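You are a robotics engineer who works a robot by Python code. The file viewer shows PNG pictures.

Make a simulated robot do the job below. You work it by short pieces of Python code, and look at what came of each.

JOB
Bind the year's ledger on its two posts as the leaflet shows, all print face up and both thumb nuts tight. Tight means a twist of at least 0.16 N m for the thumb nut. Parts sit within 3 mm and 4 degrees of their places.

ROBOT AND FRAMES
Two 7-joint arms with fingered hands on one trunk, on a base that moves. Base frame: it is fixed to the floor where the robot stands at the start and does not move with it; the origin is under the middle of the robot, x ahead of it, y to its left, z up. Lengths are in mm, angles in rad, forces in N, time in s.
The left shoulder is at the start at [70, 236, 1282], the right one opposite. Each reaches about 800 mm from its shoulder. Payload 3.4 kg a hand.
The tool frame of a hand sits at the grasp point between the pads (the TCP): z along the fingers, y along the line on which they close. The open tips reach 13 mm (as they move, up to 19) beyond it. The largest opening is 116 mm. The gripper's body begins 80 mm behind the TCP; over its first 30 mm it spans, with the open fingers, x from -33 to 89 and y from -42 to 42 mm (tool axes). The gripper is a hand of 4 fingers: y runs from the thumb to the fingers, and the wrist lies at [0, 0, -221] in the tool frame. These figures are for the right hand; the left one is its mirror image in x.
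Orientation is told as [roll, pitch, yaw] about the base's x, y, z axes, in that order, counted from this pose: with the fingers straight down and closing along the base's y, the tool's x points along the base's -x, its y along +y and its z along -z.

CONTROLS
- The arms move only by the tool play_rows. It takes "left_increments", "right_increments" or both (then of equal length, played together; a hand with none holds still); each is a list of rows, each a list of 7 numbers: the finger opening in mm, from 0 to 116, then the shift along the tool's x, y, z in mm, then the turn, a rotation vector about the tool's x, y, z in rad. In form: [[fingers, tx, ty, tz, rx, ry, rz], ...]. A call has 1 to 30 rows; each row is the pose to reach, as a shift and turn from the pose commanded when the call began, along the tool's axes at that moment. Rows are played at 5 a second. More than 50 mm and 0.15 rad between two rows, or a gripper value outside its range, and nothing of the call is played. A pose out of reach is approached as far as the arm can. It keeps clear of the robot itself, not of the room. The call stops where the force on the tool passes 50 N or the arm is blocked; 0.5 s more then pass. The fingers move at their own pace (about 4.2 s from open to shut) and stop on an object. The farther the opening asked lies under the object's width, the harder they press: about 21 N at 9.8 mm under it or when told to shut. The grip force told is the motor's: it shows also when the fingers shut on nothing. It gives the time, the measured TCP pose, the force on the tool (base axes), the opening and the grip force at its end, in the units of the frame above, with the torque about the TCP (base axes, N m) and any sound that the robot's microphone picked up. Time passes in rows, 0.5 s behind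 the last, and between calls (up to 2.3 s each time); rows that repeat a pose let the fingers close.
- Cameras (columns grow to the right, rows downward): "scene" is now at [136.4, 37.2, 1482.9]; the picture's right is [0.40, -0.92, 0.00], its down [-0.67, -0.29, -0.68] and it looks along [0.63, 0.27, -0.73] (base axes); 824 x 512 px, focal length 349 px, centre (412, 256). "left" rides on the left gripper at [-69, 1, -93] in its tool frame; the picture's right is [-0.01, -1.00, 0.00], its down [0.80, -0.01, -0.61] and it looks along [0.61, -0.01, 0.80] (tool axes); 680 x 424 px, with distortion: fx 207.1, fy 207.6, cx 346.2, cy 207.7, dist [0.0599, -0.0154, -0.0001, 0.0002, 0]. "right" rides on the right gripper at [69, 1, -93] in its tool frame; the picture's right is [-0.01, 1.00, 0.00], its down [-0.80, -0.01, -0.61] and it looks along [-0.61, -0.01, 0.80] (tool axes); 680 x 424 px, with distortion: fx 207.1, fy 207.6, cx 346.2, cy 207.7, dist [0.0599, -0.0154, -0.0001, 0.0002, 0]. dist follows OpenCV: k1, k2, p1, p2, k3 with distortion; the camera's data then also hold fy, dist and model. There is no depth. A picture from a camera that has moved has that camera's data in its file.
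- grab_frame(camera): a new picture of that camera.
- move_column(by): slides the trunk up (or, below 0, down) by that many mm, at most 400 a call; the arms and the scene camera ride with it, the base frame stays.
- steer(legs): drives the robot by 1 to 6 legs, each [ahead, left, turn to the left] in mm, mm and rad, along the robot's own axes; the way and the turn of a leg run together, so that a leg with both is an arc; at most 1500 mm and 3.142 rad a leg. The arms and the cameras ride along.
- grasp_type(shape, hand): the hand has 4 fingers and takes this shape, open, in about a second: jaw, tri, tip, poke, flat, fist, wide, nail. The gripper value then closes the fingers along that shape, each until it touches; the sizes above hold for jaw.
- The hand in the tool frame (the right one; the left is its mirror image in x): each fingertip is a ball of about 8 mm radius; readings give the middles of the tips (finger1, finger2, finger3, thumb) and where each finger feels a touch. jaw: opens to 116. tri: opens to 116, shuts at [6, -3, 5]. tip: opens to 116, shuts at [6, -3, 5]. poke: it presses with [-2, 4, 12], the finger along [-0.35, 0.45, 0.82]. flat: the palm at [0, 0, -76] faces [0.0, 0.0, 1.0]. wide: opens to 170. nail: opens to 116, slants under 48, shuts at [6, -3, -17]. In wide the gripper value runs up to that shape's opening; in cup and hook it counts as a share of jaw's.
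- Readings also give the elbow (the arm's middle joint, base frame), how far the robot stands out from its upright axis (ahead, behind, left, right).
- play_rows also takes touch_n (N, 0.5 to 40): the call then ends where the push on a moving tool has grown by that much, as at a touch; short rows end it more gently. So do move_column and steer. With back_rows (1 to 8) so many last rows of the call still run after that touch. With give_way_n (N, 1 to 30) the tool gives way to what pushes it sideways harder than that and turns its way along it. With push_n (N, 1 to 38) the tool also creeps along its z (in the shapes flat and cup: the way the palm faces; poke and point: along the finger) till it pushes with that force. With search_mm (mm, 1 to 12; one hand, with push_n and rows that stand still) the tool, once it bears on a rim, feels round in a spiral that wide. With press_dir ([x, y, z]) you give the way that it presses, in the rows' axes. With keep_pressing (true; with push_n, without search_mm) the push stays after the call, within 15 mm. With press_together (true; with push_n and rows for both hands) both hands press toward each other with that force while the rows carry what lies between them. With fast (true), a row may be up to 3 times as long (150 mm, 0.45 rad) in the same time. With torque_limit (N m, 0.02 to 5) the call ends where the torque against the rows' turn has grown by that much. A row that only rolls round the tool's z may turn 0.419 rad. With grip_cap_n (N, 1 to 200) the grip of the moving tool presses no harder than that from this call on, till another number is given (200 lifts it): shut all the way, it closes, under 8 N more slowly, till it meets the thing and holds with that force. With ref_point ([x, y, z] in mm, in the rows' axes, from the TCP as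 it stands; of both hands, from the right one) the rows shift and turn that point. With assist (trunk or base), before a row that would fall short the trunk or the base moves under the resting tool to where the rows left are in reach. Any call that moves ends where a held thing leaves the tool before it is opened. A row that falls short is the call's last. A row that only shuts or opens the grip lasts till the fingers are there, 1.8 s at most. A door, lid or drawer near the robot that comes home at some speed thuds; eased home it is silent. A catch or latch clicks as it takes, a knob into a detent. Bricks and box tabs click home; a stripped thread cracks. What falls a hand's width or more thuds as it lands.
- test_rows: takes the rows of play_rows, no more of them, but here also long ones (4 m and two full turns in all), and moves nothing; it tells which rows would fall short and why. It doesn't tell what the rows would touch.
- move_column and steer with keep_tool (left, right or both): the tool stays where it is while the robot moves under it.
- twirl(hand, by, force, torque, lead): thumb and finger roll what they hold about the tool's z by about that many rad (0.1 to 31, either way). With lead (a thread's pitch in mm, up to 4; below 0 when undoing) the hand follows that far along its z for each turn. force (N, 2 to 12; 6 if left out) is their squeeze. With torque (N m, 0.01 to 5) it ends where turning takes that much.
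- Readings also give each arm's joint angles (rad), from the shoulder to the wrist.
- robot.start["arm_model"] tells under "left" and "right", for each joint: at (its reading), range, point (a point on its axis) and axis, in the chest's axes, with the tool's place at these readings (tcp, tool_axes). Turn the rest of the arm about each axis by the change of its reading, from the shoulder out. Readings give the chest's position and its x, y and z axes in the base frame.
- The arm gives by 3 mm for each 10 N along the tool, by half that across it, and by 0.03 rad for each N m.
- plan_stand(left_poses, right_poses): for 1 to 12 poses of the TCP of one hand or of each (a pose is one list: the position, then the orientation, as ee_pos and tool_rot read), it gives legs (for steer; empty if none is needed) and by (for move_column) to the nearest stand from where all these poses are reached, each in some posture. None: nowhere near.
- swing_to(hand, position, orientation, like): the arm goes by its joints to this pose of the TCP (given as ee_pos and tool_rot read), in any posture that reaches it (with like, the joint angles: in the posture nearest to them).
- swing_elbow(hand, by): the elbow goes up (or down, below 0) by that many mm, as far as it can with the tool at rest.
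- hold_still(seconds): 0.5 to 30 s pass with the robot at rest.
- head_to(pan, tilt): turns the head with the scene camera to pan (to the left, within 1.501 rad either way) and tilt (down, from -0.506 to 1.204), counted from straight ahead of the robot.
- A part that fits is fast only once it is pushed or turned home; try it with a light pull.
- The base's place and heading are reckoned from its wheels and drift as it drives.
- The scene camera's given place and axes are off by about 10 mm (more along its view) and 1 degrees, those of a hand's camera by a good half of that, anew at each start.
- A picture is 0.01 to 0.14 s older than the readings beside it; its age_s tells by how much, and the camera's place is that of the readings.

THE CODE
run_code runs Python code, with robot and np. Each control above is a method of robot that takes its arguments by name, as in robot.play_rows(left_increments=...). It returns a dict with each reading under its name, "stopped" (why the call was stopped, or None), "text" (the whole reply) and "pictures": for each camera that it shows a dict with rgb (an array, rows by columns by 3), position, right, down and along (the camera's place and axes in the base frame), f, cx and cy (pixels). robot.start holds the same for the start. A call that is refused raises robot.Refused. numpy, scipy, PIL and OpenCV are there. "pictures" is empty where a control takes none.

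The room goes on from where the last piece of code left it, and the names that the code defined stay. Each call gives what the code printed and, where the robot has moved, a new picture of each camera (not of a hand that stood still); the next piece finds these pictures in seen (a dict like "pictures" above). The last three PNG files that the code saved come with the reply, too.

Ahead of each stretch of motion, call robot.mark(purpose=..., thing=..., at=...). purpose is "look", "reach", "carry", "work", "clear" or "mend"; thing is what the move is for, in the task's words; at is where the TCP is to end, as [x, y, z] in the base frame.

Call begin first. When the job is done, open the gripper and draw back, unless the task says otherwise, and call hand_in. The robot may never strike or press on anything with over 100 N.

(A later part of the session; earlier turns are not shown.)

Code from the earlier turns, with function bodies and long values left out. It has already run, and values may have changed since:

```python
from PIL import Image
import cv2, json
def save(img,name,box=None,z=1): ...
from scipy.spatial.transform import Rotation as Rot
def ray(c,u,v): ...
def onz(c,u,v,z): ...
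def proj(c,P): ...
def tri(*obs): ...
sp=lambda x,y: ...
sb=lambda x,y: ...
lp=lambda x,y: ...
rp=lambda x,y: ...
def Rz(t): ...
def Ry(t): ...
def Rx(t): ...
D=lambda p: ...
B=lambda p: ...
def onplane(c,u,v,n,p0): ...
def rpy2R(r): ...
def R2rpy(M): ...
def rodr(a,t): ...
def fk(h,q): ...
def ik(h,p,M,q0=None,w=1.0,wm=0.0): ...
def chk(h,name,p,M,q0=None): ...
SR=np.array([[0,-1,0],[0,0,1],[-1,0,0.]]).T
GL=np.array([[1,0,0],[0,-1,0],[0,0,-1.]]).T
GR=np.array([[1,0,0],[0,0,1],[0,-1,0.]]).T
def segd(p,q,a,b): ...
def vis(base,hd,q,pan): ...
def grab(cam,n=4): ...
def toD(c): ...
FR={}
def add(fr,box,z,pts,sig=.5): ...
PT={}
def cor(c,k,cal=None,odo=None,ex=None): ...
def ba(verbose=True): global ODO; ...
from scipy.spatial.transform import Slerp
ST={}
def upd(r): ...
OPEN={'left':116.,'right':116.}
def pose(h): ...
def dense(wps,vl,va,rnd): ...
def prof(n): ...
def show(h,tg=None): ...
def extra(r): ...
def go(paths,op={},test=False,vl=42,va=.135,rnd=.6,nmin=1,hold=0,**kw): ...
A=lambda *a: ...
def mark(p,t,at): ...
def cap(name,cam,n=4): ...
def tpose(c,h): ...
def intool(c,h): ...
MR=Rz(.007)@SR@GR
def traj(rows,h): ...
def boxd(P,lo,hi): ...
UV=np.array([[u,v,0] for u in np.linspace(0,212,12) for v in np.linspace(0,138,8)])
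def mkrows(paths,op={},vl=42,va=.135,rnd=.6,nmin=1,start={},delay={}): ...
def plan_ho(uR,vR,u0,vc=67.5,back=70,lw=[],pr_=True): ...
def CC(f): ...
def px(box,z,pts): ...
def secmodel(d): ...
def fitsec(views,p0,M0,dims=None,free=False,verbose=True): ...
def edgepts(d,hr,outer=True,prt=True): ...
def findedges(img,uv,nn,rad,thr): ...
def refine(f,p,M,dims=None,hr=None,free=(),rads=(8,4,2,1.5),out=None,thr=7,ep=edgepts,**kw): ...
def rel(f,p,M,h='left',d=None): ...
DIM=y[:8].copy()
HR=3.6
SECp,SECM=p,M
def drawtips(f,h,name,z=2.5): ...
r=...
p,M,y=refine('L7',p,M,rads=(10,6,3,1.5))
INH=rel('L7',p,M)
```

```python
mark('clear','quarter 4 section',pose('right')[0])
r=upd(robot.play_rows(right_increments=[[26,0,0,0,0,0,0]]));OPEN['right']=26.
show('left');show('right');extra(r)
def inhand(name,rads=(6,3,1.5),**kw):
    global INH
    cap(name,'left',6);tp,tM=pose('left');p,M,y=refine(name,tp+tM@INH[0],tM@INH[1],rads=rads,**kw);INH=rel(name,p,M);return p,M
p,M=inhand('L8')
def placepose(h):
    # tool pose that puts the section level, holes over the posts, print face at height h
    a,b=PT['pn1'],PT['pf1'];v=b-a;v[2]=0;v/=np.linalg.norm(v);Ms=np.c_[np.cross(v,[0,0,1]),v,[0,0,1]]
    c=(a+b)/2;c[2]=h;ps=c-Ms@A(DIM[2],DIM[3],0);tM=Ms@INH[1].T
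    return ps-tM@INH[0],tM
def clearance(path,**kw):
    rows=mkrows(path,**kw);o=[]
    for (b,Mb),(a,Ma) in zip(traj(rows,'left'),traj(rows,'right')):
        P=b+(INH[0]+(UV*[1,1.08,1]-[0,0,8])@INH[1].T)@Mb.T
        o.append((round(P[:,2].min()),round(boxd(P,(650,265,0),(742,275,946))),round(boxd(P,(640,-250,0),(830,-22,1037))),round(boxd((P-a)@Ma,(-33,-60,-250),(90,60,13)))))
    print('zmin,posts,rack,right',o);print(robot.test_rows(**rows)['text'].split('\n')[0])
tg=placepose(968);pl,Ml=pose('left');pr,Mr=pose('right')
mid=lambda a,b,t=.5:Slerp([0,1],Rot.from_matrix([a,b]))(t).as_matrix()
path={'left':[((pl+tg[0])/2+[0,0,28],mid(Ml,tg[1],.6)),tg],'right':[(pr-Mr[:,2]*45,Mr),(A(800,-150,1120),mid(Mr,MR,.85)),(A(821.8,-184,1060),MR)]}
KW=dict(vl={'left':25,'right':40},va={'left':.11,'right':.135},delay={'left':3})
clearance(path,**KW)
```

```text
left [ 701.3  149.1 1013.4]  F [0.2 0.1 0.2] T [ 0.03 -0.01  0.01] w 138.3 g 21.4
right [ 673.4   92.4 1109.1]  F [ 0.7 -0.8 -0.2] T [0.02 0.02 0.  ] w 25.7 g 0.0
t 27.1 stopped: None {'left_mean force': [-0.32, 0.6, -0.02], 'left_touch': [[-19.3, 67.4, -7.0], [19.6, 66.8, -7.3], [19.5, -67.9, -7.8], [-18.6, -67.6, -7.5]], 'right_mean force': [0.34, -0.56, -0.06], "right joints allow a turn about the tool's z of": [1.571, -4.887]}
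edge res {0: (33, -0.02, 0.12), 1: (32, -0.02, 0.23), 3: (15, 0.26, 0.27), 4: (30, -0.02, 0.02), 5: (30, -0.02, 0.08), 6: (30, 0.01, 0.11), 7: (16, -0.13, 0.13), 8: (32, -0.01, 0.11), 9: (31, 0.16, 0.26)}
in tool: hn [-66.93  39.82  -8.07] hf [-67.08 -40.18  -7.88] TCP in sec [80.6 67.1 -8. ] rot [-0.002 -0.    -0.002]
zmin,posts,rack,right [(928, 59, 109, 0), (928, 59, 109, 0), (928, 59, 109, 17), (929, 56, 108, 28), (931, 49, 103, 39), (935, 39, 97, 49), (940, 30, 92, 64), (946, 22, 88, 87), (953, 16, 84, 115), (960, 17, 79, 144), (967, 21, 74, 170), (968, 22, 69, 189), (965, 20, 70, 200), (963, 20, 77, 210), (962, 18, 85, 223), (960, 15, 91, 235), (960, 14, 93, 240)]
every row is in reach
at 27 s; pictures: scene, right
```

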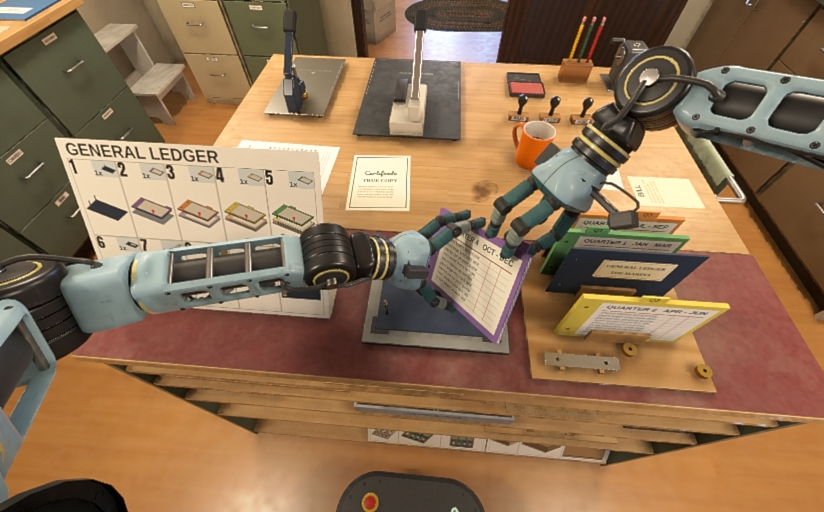

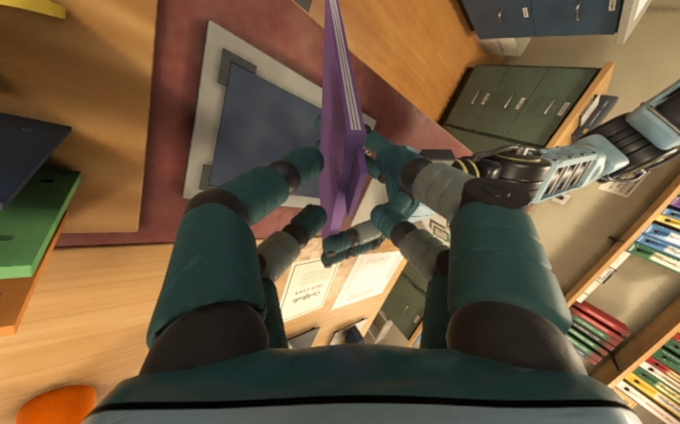

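```python
path['left'][0]=((pl+tg[0])/2+[0,0,36],mid(Ml,tg[1],.6))
mark('carry','quarter 4 section',tg[0])
r=go(path,{'right':lambda t:26 if t<.4 else 18},**KW)
def holeerr(p,M):
    a,b=p+M@A(DIM[2],DIM[3]-40,0),p+M@A(DIM[2],DIM[3]+40,0)
    print('hole-post near',(a-PT['pn1']).round(2),'far',(b-PT['pf1']).round(2),'normal',M[:,2].round(3))
p,M=inhand('L9');holeerr(p,M)
```

```text
left [697.4 201.9 960. ] err [ 0.6 -1.2 -0. ] [-0.002 -0.002  0.   ] F [-0.1  0.3 -2. ] T [-0.02 -0.05  0.02] w 138.2 g 20.9
right [ 820.8 -183.8 1061.1] err [-1.   0.2  1.1] [ 0.001  0.001 -0.004] F [0.1 0.3 0.8] T [ 0.02  0.04 -0.03] w 16.6 g 0.1
t 31.1 stopped: None {'left_touch': [[-18.8, 67.5, -6.8], [18.7, 66.8, -7.2], [18.9, -68.1, -7.4], [-18.9, -67.9, -6.8]], "left joints allow a turn about the tool's z of": [4.189, -2.094], "right joints allow a turn about the tool's z of": [2.793, -3.142]}
edge res {0: (36, -0.01, 0.06), 1: (32, 0.06, 0.15), 3: (16, 0.17, 0.18), 4: (30, -0.03, 0.05), 5: (30, 0.02, 0.09), 6: (30, 0.09, 0.12), 7: (16, -0.42, 0.42), 8: (32, 0.19, 0.19), 9: (32, 0.01, 0.11)}
in tool: hn [-67.14  40.16  -8.54] hf [-67.52 -39.84  -8.46] TCP in sec [80.9 67.2 -8.4] rot [-0.001 -0.002 -0.005]
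hole-post near [ 0.5  -1.01 22.82] far [ 0.04 -0.78 23.19] normal [-0.003  0.     1.   ]
at 31 s; pictures: scene, right, left
```

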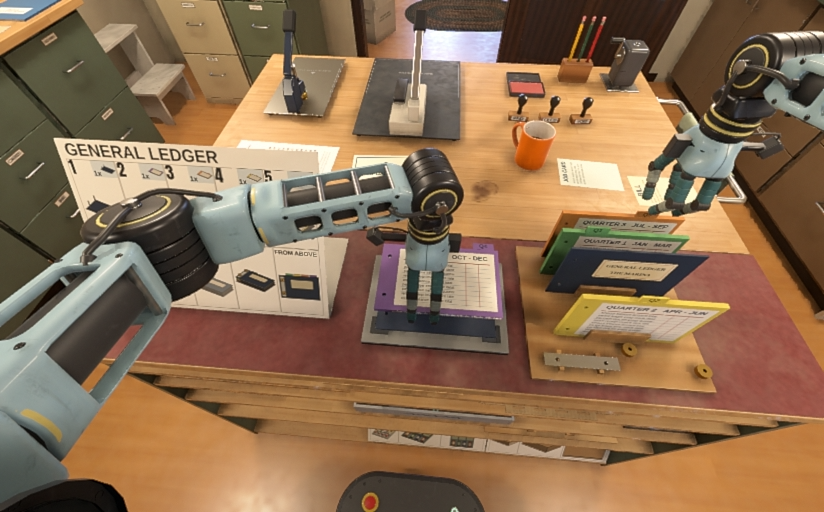

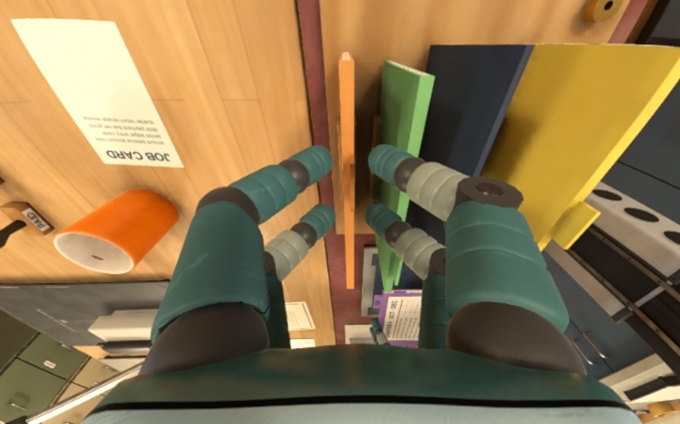

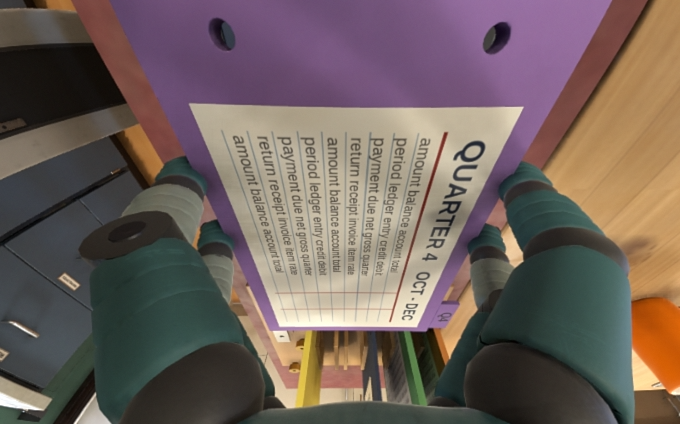

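```python
mark('carry','quarter 4 section',placepose(906)[0])
r=go({'left':[placepose(956)]},vl=5)
p,M=inhand('L10');holeerr(p,M)
save(FR['L10'][1]['rgb'],'a.png',(190,0,530,80),4)
```

```text
left [696.7 204.2 947.3] err [-0.3  1.4 -0.3] [-0.    -0.003  0.005] F [ 0.4 -0.1 -2.2] T [ 0.05 -0.01 -0.03] w 138.2 g 21.0
t 32.3 stopped: None {'left_touch': [[-19.2, 67.0, -7.6], [19.1, 67.1, -6.8], [19.6, -68.1, -7.9], [-18.9, -67.8, -7.3]], "left joints allow a turn about the tool's z of": [4.189, -2.269]}
edge res {0: (35, -0.01, 0.08), 1: (32, 0.06, 0.15), 3: (16, 0.14, 0.15), 4: (30, -0.02, 0.05), 5: (30, -0.02, 0.04), 6: (30, 0.06, 0.11), 7: (16, -0.46, 0.46), 8: (32, 0.2, 0.2), 9: (32, 0.02, 0.1)}
in tool: hn [-65.88  40.01  -9.08] hf [-65.99 -39.99  -8.93] TCP in sec [79.5 67.3 -8.9] rot [-0.002 -0.002 -0.001]
hole-post near [-0.26 -0.07 10.67] far [-0.73  0.05 10.96] normal [-0.002  0.     1.   ]
at 32 s; pictures: scene, left, a.png
```

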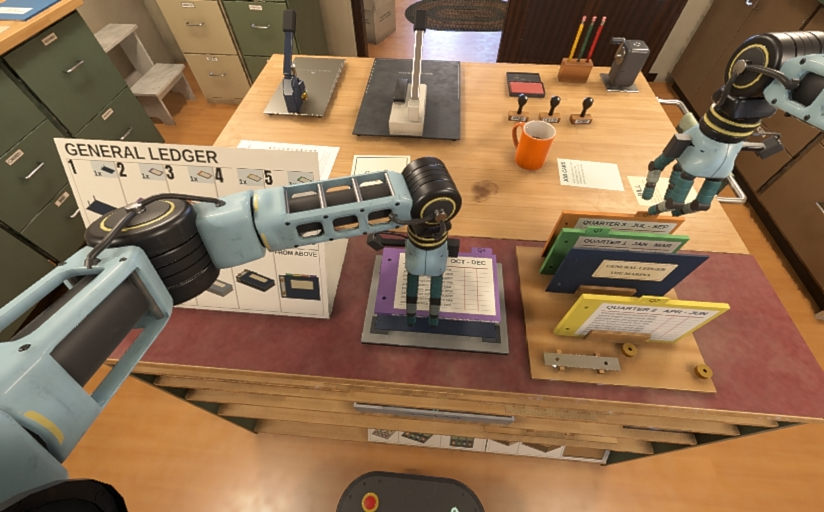

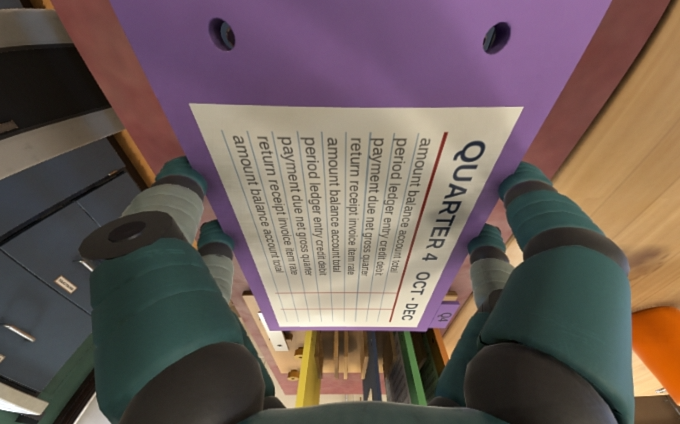

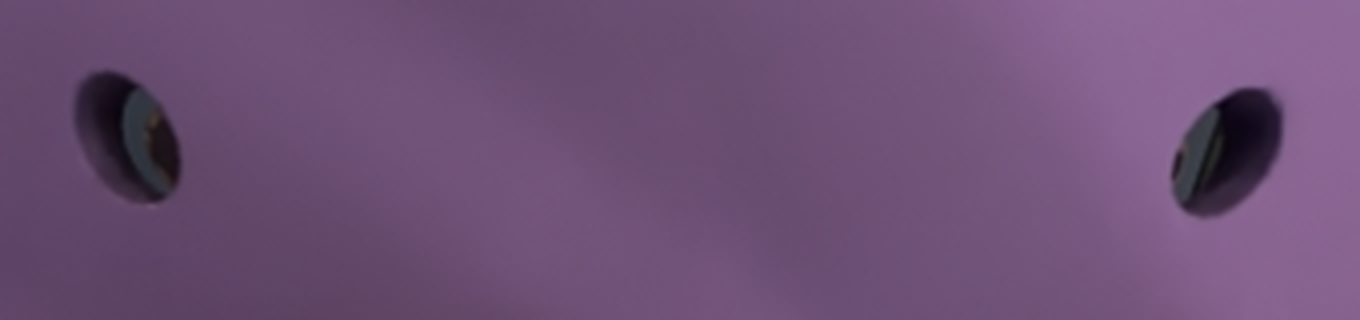

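```python
def circ(c,P,M,rad): 
    k=np.linspace(0,2*np.pi,48);return proj(c,P+rad*(np.cos(k)[:,None]*M[:,0]+np.sin(k)[:,None]*M[:,1]))
def holeview(f,p,M,name='a.png',th=8,z=14,gam=.6,rp=(2,3),hw=22):
    c=CC(f);cols=[]
    for dv,k in((-40,'pn1'),(40,'pf1')):
        hc=p+M@A(DIM[2],DIM[3]+dv,0) if p is not None else PT[k];u,v=proj(c,hc)[0];x0,y0=int(u)-hw,max(0,int(v)-hw)
        im=cv2.resize(c['rgb'][y0:y0+2*hw,x0:x0+2*hw],None,fx=z,fy=z,interpolation=cv2.INTER_CUBIC);im=(255*(im/im.max())**gam).astype(np.uint8);ov=im.copy()
        cs=[(PT[k],np.eye(3),rp[0],(255,0,0)),(PT[k]-[0,0,1.2],np.eye(3),rp[1],(255,255,0))]
        if p is not None: cs+=[(hc,M,HR,(0,255,0)),(hc-th*M[:,2],M,HR,(0,255,255))]
        for P,MM,rad,col in cs:
            for a,b in circ(c,P,MM,rad): cv2.circle(ov,(int((a-x0+.5)*z),int((b-y0+.5)*z)),2,col,-1)
        cols.append(np.vstack([im,ov]))
    Image.fromarray(np.hstack(cols)).save(name)
cap('L10','left',16);holeview('L10',p,M);holeview('L3',None,None,'b.png')
```

```text
at 32 s; pictures: a.png, b.png
```

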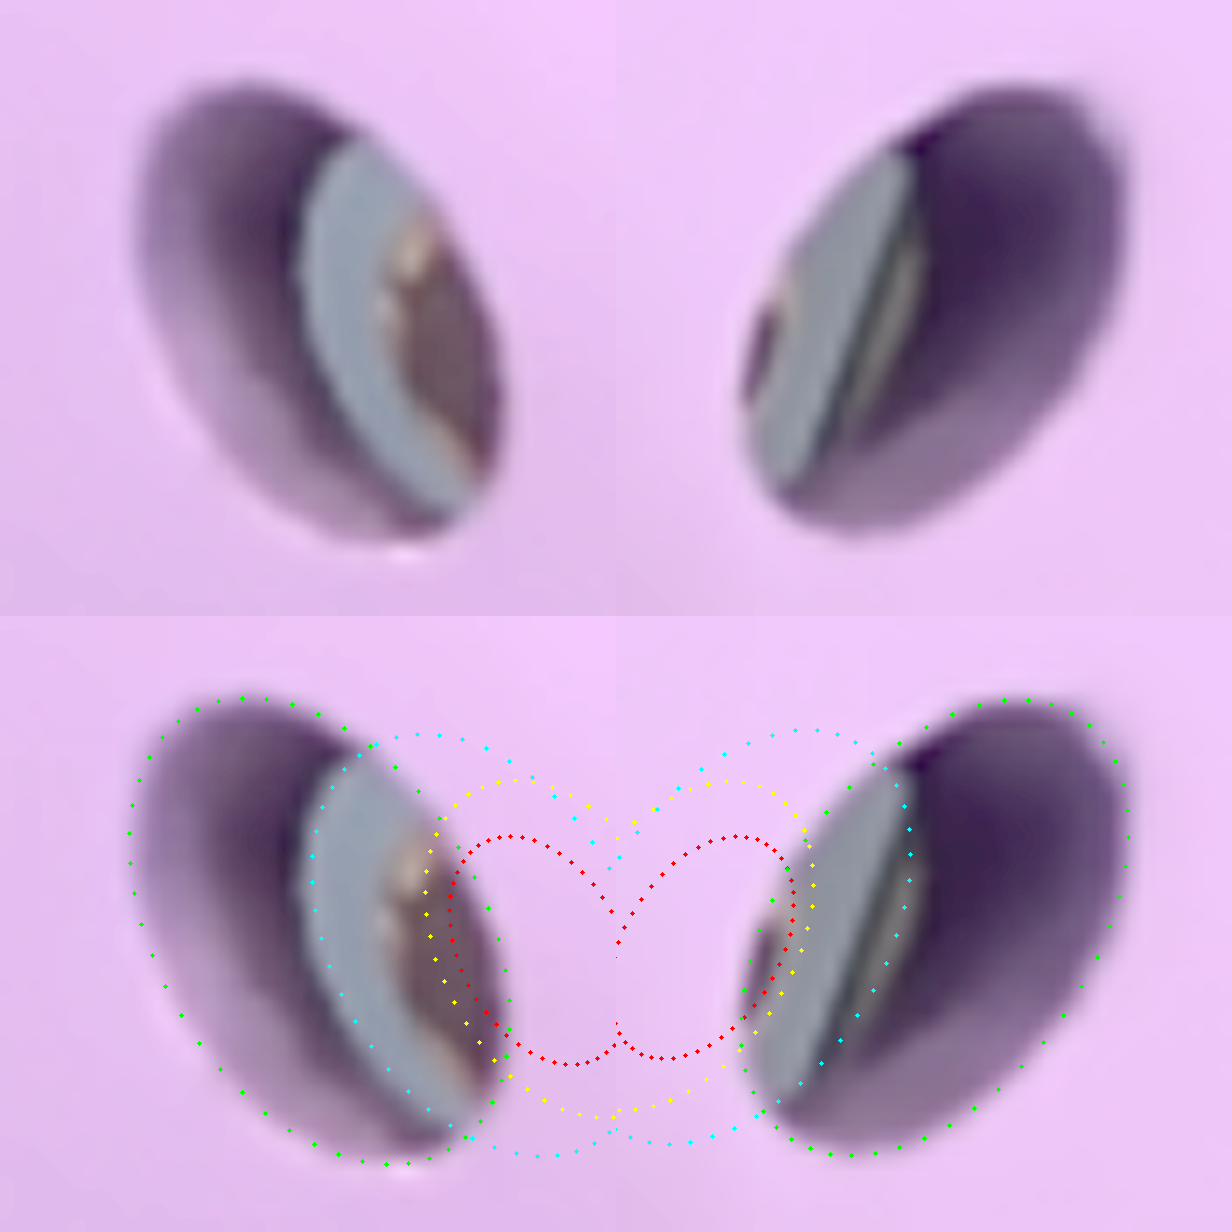

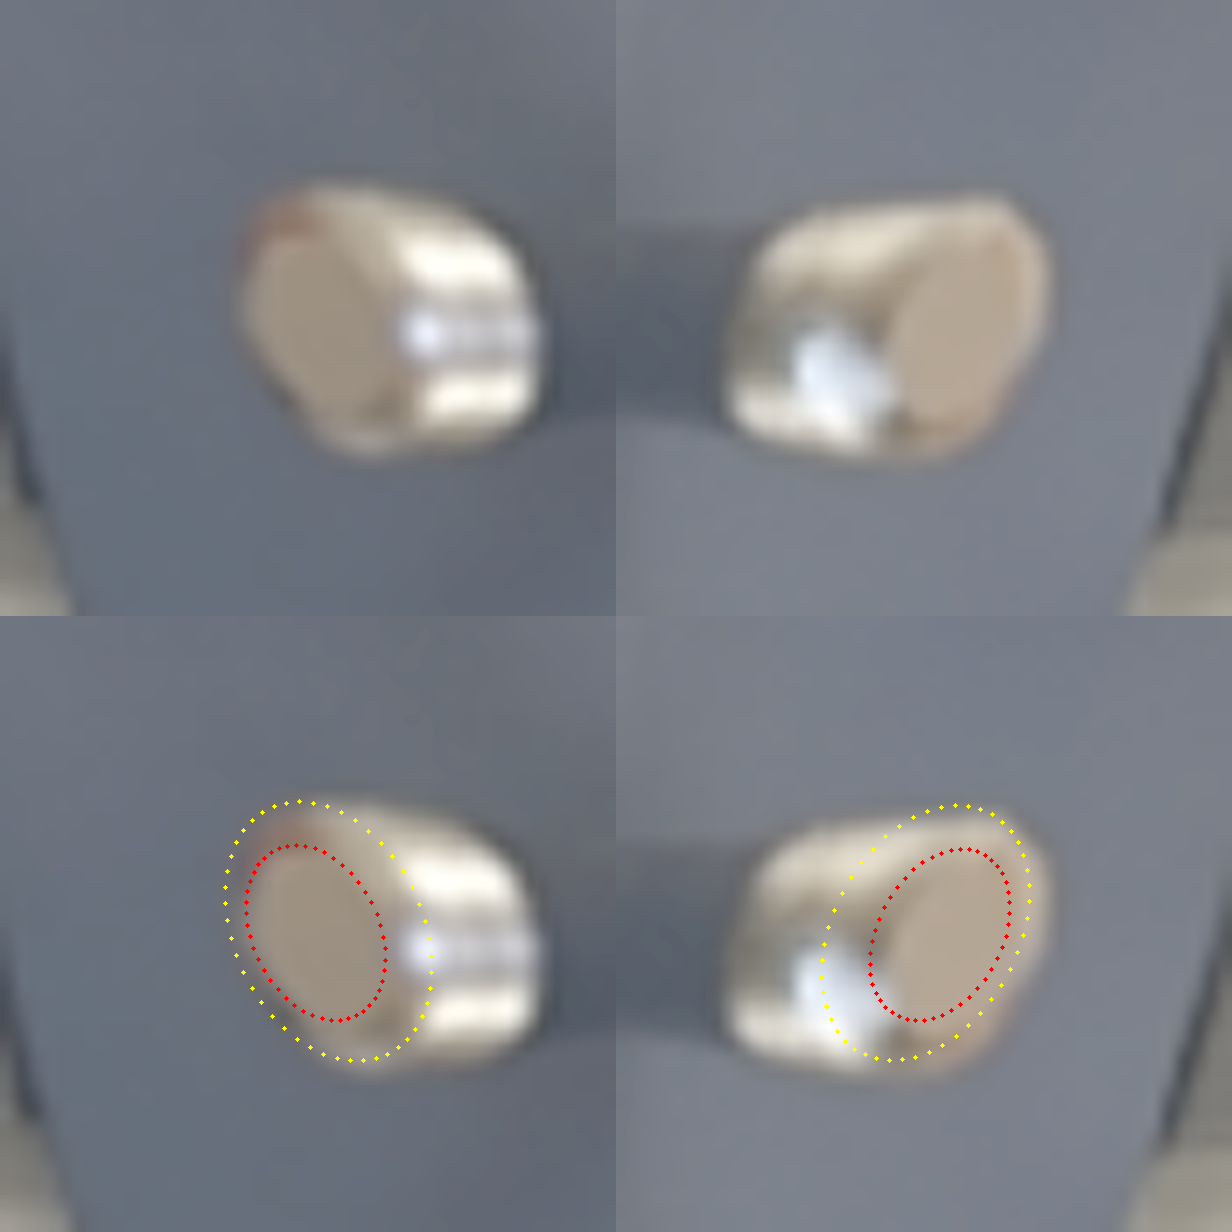

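```python
def down(h,ds,lat=(0,0),op=None,**kw):
    p0,M0=pose(h);o=OPEN[h] if op is None else op
    rows=[[float(o)]+[float(v) for v in M0.T@A(lat[0]*min(1,(i+1)/2),lat[1]*min(1,(i+1)/2),-d)]+[0,0,0] for i,d in enumerate(ds)]
    r=upd(robot.play_rows(**{h+'_increments':rows},**kw));OPEN[h]=o;show(h);extra(r);return r
r=down('left',[1.5,3,4.5,6,8,11,15,20,25,30,35,39,42,44,45],touch_n=4)
p,M=inhand('L11');holeerr(p,M)
```

```text
left [695.2 203.  901.7]  F [-0.3  0.5 -1.9] T [ 0.06 -0.02  0.  ] w 138.2 g 20.8
t 35.7 stopped: None {'left_touch': [[-19.1, 66.6, -6.8], [20.0, 67.3, -6.2], [18.9, -68.0, -6.7], [-19.6, -68.3, -6.7]], "left joints allow a turn about the tool's z of": [4.189, -1.92]}
edge res {0: (35, -0.01, 0.08), 1: (33, -0.01, 0.14), 3: (15, 0.43, 0.43), 4: (30, -0.03, 0.06), 5: (30, -0.03, 0.09), 6: (30, 0.04, 0.14), 7: (16, -0.36, 0.36), 8: (21, -0.11, 0.3), 9: (23, -0.35, 0.35)}
in tool: hn [-67.28  38.69  -8.52] hf [-67.48 -41.31  -8.41] TCP in sec [81.  65.9 -8.4] rot [-0.001 -0.001 -0.002]
hole-post near [ -0.24   0.28 -35.34] far [ -0.7    0.32 -35.18] normal [-0.001 -0.     1.   ]
at 36 s; pictures: scene, left
```

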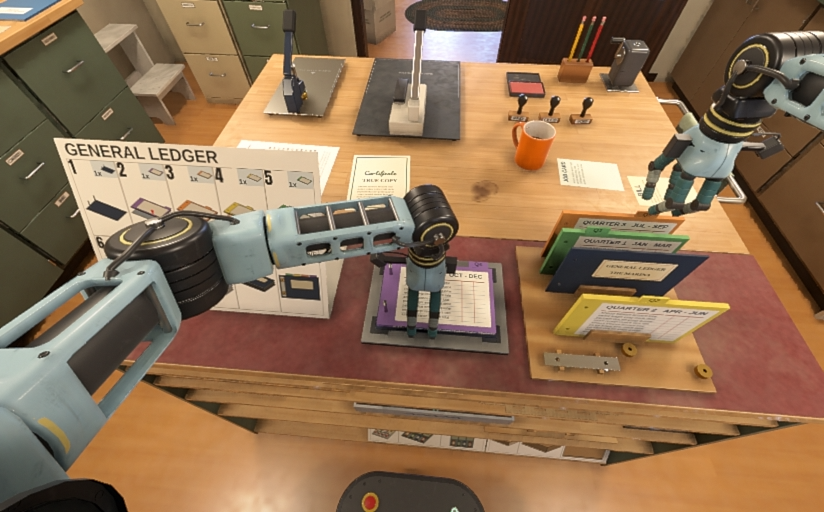

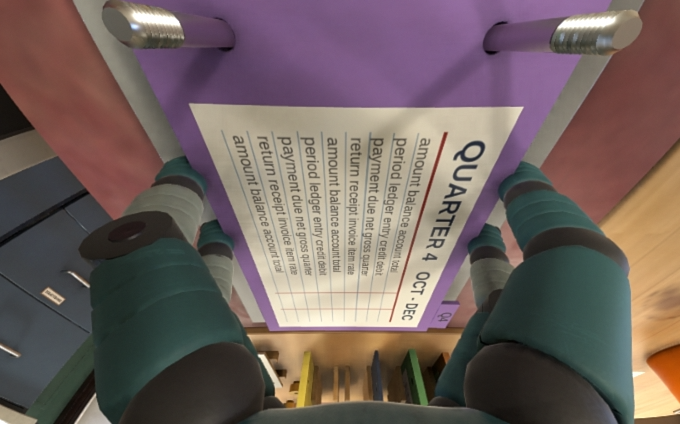

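```python
mark('clear','quarter 4 section',pose('left')[0]+[0,0,80])
r=down('left',[1.5,2,2],op=156)
p,M=inhand('L12',rads=(10,6,3,1.5));holeerr(p,M)
chest=D(ST['chest position']);print(chest,ST['left_joint angles'],ST['right_joint angles'])
for psi,tau,G in((-1.1,.15,[725,125,1065]),(-.9,.2,[735,130,1065]),(-1.1,.3,[725,135,1065]),(-.8,.25,[745,140,1060])):
    Mh=Rz(psi)@Ry(tau)@SR;G=A(*G);print(psi,tau)
    q=chk('left','pre',G+60*Mh[:,2],Mh@GL,ST['left_joint angles']);chk('left','ho',G,Mh@GL,q);chk('right','ho',G+Mh@[68,55,0],Mh@GR,ST['right_joint angles'])
cap('R9','right');c=CC('R9');save(c['rgb'],'a.png',(290,30,450,310),4)
```

```text
left [695.7 203.1 901. ]  F [ 0.6 -0.3  0.3] T [-0.   -0.01 -0.01] w 155.2 g 0.1
t 36.8 stopped: None {"left joints allow a turn about the tool's z of": [4.189, -1.92]}
edge res {0: (39, -0.02, 0.11), 1: (38, 0.1, 0.14), 3: (16, 0.26, 0.26), 4: (30, 0.01, 0.09), 5: (30, -0.01, 0.08), 6: (30, 0.02, 0.12), 7: (16, -0.32, 0.32), 8: (22, -0.14, 0.37), 9: (22, -0.16, 0.16)}
in tool: hn [-67.96  38.26  -3.62] hf [-68.18 -41.74  -3.61] TCP in sec [81.6 65.5 -3.5] rot [-0.    -0.001 -0.003]
hole-post near [  0.64   0.98 -41.01] far [  0.17   1.06 -40.74] normal [-0.002  0.001  1.   ]
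[ 238.433  197.869 1282.4  ] [1.147, 0.246, -1.525, 1.412, -1.972, 1.442, 1.185] [1.812, 0.763, -2.037, 1.002, -1.264, 1.419, 0.173]
-1.1 0.15
left pre [ 0.718  0.897 -1.227  2.059 -2.071  0.077 -0.108] err 0.0 margin 0.45 elbow [ 439.  630. 1145.]
left ho [ 0.594  0.613 -1.054  1.883 -2.022  0.239 -0.309] err 0.0 margin 0.63 elbow [ 451.  570. 1094.]
right ho [ 1.954  0.711 -1.85   1.848 -1.173  1.39   2.166] err 0.0 margin 0.62 elbow [ 517. -197. 1360.]
-0.9 0.2
left pre [ 0.07   0.471 -0.574  2.187 -2.465  0.583 -0.199] err 0.1 margin 0.33 elbow [ 347.  543. 1035.]
left ho [ 0.124  0.187 -0.56   1.972 -2.472  0.649 -0.397] err 0.0 margin 0.39 elbow [ 364.  469. 1017.]
right ho [ 1.913  0.685 -1.84   1.71  -1.122  1.433  1.858] err 0.0 margin 0.57 elbow [ 524. -191. 1353.]
-1.1 0.3
left pre [ 0.815  0.93  -1.214  2.125 -2.125  0.294  0.051] err 0.0 margin 0.39 elbow [ 447.  636. 1164.]
left ho [ 0.676  0.648 -1.063  1.94  -2.16   0.426 -0.085] err 0.0 margin 0.57 elbow [ 462.  578. 1110.]
right ho [ 1.889  0.761 -1.816  1.795 -1.087  1.354  2.06 ] err 0.0 margin 0.65 elbow [ 514. -208. 1344.]
-0.8 0.25
left pre [-0.019  0.309 -0.5    2.221 -2.642  0.728 -0.189] err 0.1 margin 0.22 elbow [ 326.  503. 1018.]
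left ho [ 0.07   0.085 -0.508  1.99  -2.659  0.728 -0.336] err 0.1 margin 0.20 elbow [ 350.  442. 1012.]
right ho [ 1.874  0.625 -1.841  1.572 -1.075  1.456  1.679] err 0.0 margin 0.55 elbow [ 534. -177. 1347.]
at 37 s; pictures: scene, left, a.png
```

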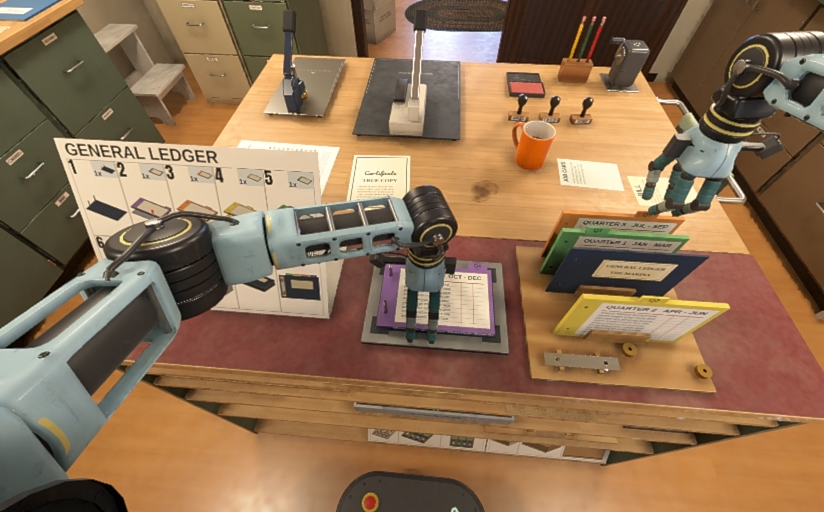

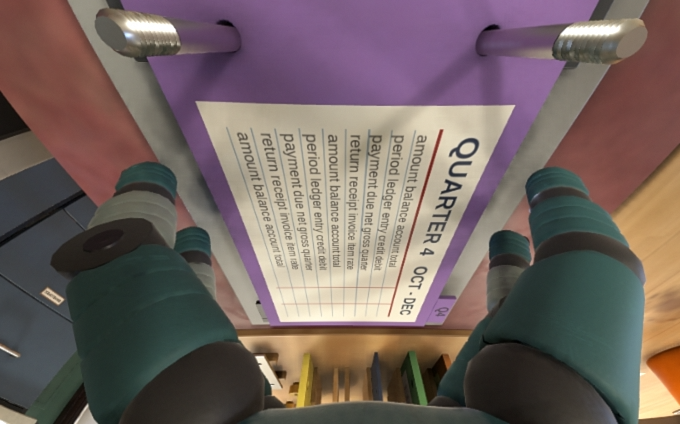

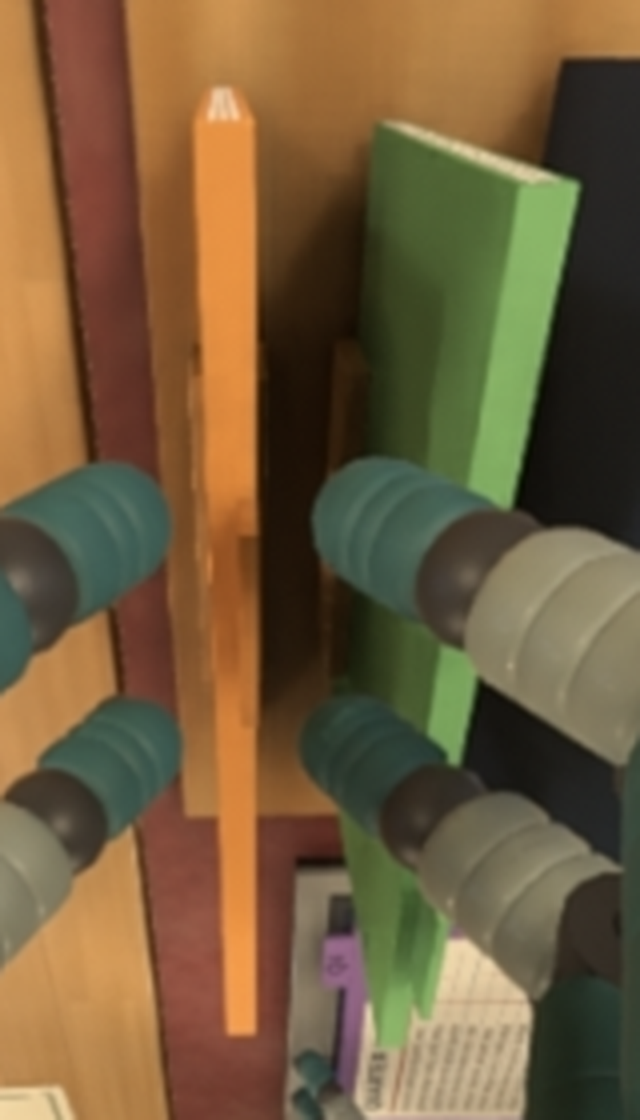

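```python
def slot(f,box,z,pts,zt=1023.4):
    c=CC(f);P=np.array([onz(c,*px(box,z,{'a':q})['a'],zt) for q in pts]);a,b=P[:2].mean(0),P[2:].mean(0)
    print('right end',a.round(1),'left end',b.round(1),'thick',np.linalg.norm(P[0]-P[1]).round(1));return a,b
a,b=slot('R9',(290,30),4,[(194,120),(257,120),(227,1035),(256,1035)])
MH=Rz(-1.1)@Ry(.22)@SR;GH=A(725,135,1065)
uR=150;g=a+(b-a)*(210-uR)/210;g[2]=1009;print(g)
pl,Ml=pose('left')
path={'left':[(pl+[0,0,55],Ml),(GH+MH[:,2]*62,MH@GL)],'right':[(g+[0,0,30],MR),(g,MR)]}
KW=dict(vl={'left':35,'right':7})
t=robot.test_rows(**mkrows(path,**KW))['text'];print(t)
if 'every row is in reach' in t and abs(g[0]-822)<2:
    mark('reach','quarter 3 section',g)
    r=go(path,**KW);print(r['left_joint angles'],D(r['left_elbow']))
    if r['stopped'] is None:
        r=upd(robot.play_rows(right_increments=[[0,0,0,0,0,0,0]]*2));OPEN['right']=0.;show('right');extra(r)
```

```text
right end [ 822.8 -242.9 1023.4] left end [ 821.3  -32.  1023.4] thick 8.1
[ 822.395 -182.684 1009.   ]
every row is in reach
left fingertips at the last pose, as now bent (base frame): [[563.0, 475.0, 996.0], [539.0, 446.0, 996.0], [568.0, 422.0, 1164.0], [592.0, 451.0, 1164.0]]
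right fingertips at the last pose, as now bent (base frame): [[822.0, 122.0, 1005.0], [807.0, 157.0, 1004.0], [838.0, 171.0, 1004.0], [853.0, 136.0, 1004.0]]
left [ 697.9  190.3 1080.2] err [0.4 1.4 1.7] [-0.007  0.001  0.   ] F [ 0.5  0.8 -0.1] T [ 0.05 -0.   -0.02] w 155.8 g 0.1
right [ 822.4 -184.  1008.9] err [ 0.  -1.4 -0.1] [-0.006 -0.002  0.001] F [ 0.8 -0.1  0. ] T [0.   0.01 0.  ] w 16.6 g 0.0
t 41.5 stopped: None {"left joints allow a turn about the tool's z of": [3.84, -3.84], "right joints allow a turn about the tool's z of": [2.967, -3.142]}
[0.946, 0.972, -1.419, 2.108, -2.564, 0.087, 0.511] [ 451.493  645.877 1183.2  ]
right [ 823.  -184.6 1008.9]  F [ 0.1  1.2 -0.2] T [0.   0.03 0.07] w 1.5 g 20.7
t 42.8 stopped: None {'left_mean force': [0.11, -0.2, -0.17], 'right_mean force': [-0.16, 0.16, 0.1], 'right_touch': [[18.1, 5.7, 4.5], [-18.5, 4.9, 5.0], [-19.8, -2.4, 3.9], [17.9, -1.5, 4.8]], "right joints allow a turn about the tool's z of": [2.967, -3.142]}
at 43 s; pictures: scene, right, left
```

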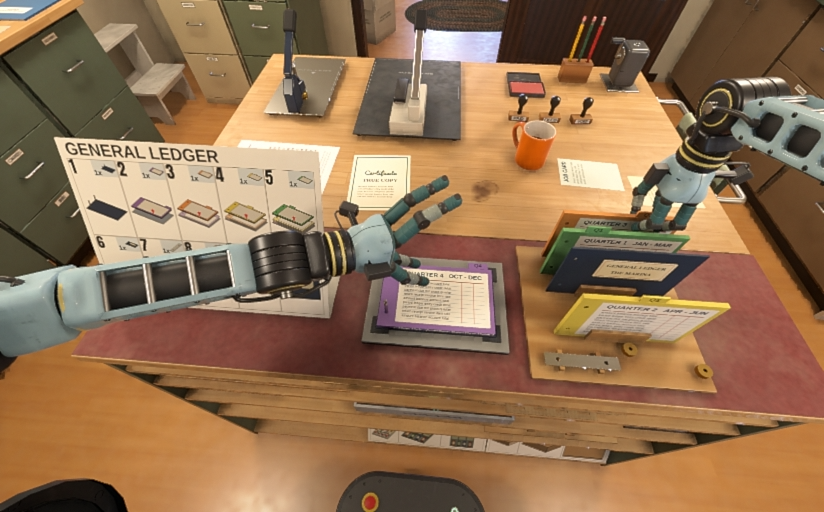

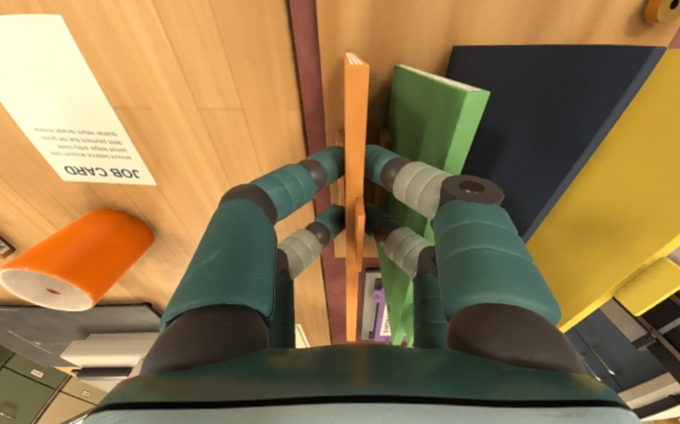

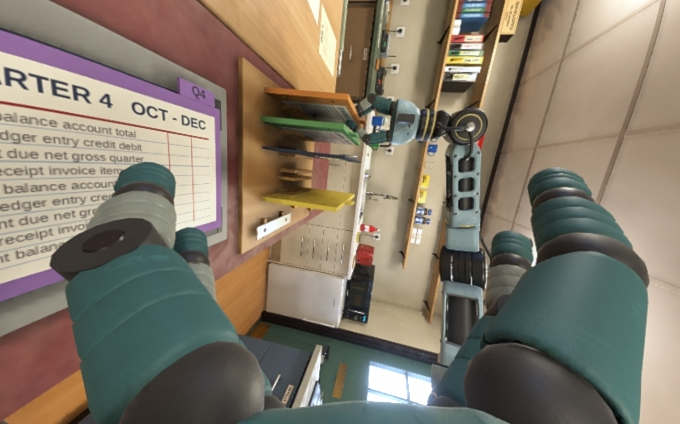

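```python
pr,Mr=pose('right');mark('carry','quarter 3 section',GH+MH@A(70,53,0))
r=go({'right':[(pr+[0,0,55],MR)]},vl=12)
```

```text
right [ 821.3 -185.3 1062.2] err [-1.7 -0.7 -1.7] [-0.001 -0.    -0.006] F [ 0.4  0.3 -2.2] T [-0.09 -0.01  0.01] w 1.6 g 21.2
t 44.6 stopped: None {'right_touch': [[19.0, 5.8, 4.0], [-17.8, 5.2, 3.5], [-19.7, -3.5, 4.3], [18.2, -2.3, 3.8]], "right joints allow a turn about the tool's z of": [2.967, -3.142]}
at 45 s; pictures: scene, right
```

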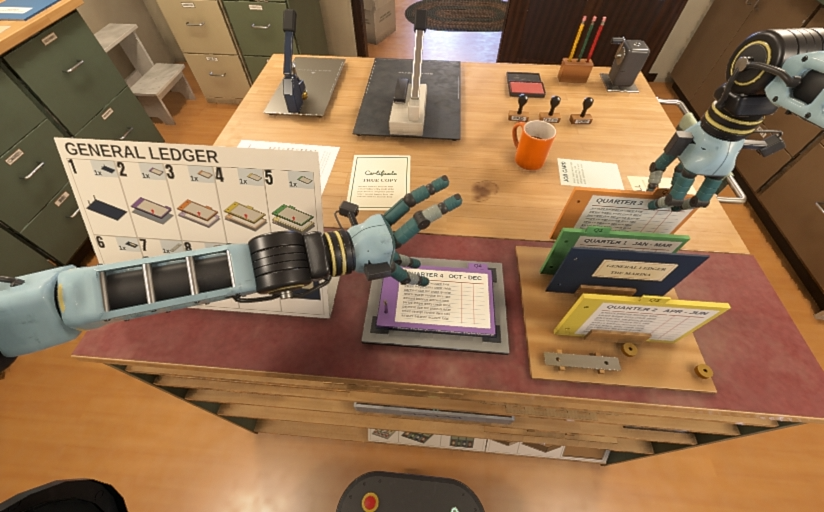

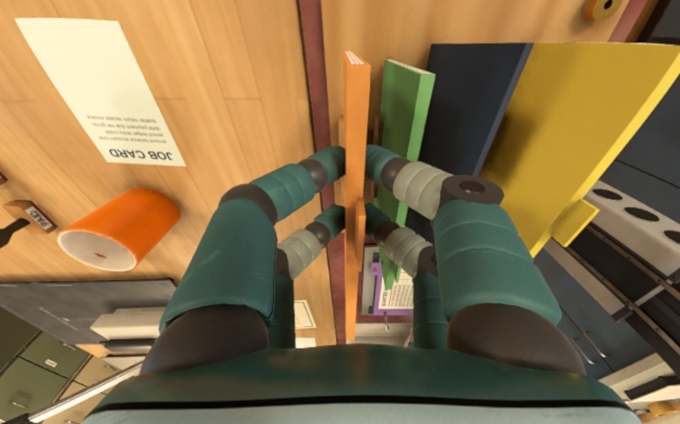

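```python
def prof(n):
    v=np.minimum(1,np.minimum(np.arange(n)+.6,n-np.arange(n)-.4)/3.5);return np.cumsum(v)/v.sum(),v.sum()
KH=dict(vl=30,va=.10,rnd=1.0)
def plan_ho(uR,vR,u0,lift=0,zc=1180,f=.7,ym=-50):
    p,M=pose('right');pr=GH+MH@A(uR-u0,vR-67.5,-4)
    path={'right':([(p+[0,0,lift],MR)] if lift else [])+[(A(p[0],p[1]+20,zc),MR),(A(p[0]*(1-f)+pr[0]*f,ym,zc),mid(MR,MH@GR,f)),(pr,MH@GR)]}
    rows=mkrows(path,**KH);o=[];b,Mb=pose('left')
    for a,Ma in traj(rows,'right'):
        P=a+(UV-[uR,vR,0])@(Ma@GR.T).T;low=P[(P[:,2]<1042)&(P[:,1]<-15)]
        o.append((round(np.abs(low[:,0]-p[0]).max() if len(low) else -1),round(boxd((P-b)@Mb,(-95,-103,-250),(45,103,8)))))
    print(o);t=robot.test_rows(**rows)['text'].split('\n')[0];print(t);o=np.array(o)
    return path,(o[:,0].max()<10 and o[:,1].min()>30 and 'every row' in t)
path,ok=plan_ho(152,120.5,80)
if ok:
    r=go(path,**KH)
    cap('L13','left',6);pr,Mr=pose('right');M=Mr@GR.T;p=pr-M@A(152,120.5,-5.5)
    p,M,y=refine('L13',p,M,rads=(10,6,3,1.5),out='a.png');rel('L13',p,M)
```

```text
[(0, 239), (0, 234), (0, 227), (1, 217), (3, 209), (-1, 202), (-1, 192), (-1, 182), (-1, 173), (-1, 164), (-1, 157), (-1, 150), (-1, 143), (-1, 134), (-1, 121), (184, 107), (-1, 92), (-1, 78), (-1, 68), (-1, 61), (-1, 59)]
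every row is in reach
at 45 s; pictures: scene
```

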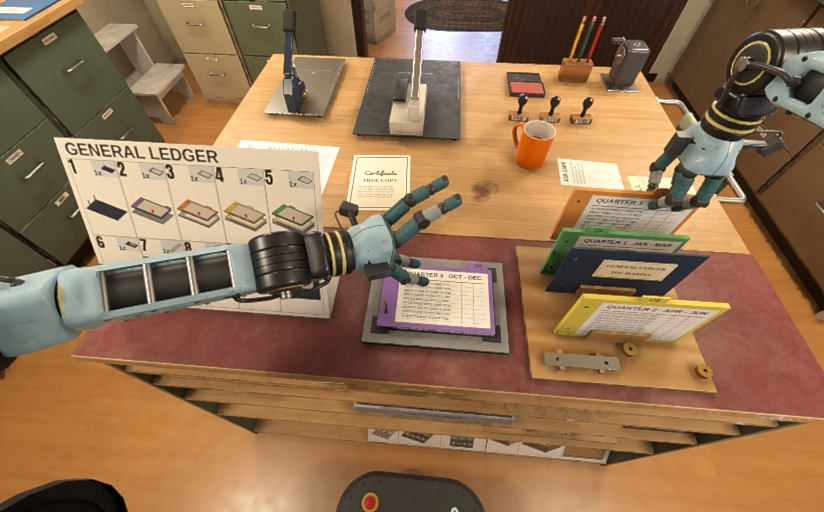

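```python
path,ok=plan_ho(152,120.5,80,ym=-20,f=.75)
if ok:
    r=go(path,**KH)
    cap('L13','left',6);pr,Mr=pose('right');M=Mr@GR.T;p=pr-M@A(152,120.5,-5.5)
    p,M,y=refine('L13',p,M,rads=(10,6,3,1.5),out='a.png');rel('L13',p,M)
```

```text
[(0, 239), (0, 235), (0, 227), (1, 217), (2, 209), (-1, 201), (-1, 190), (-1, 179), (-1, 167), (-1, 157), (-1, 147), (-1, 138), (-1, 130), (-1, 121), (-1, 112), (-1, 100), (-1, 88), (-1, 76), (-1, 67), (-1, 61), (-1, 59)]
every row is in reach
right [ 668.6   88.3 1117.4] err [ 0.8 -0.2  1.6] [0.    0.001 0.01 ] F [ 0.   0.  -1.5] T [-0.03  0.06 -0.02] w 1.6 g 20.4
t 50.0 stopped: None {'right_touch': [[18.4, 5.1, 4.0], [-18.3, 4.5, 3.3], [-19.1, -2.4, 3.7], [17.7, -2.4, 4.7]], "right joints allow a turn about the tool's z of": [1.222, -5.061]}
edge res {0: (34, -0.03, 0.23), 1: (36, 0.13, 0.14), 2: (23, -0.56, 0.56), 3: (16, 0.08, 0.16), 4: (30, 0.07, 0.11), 5: (27, -0.04, 0.14), 6: (30, 0.13, 0.13), 7: (16, -0.26, 0.26), 8: (26, 0.66, 0.66), 9: (32, 0.15, 0.15)}
in tool: hn [-62.71  40.95  65.08] hf [-62.85 -39.05  64.16] TCP in sec [76.8 69.  64.1] rot [ 0.011  0.007 -0.002]
at 50 s; pictures: scene, right, a.png
```

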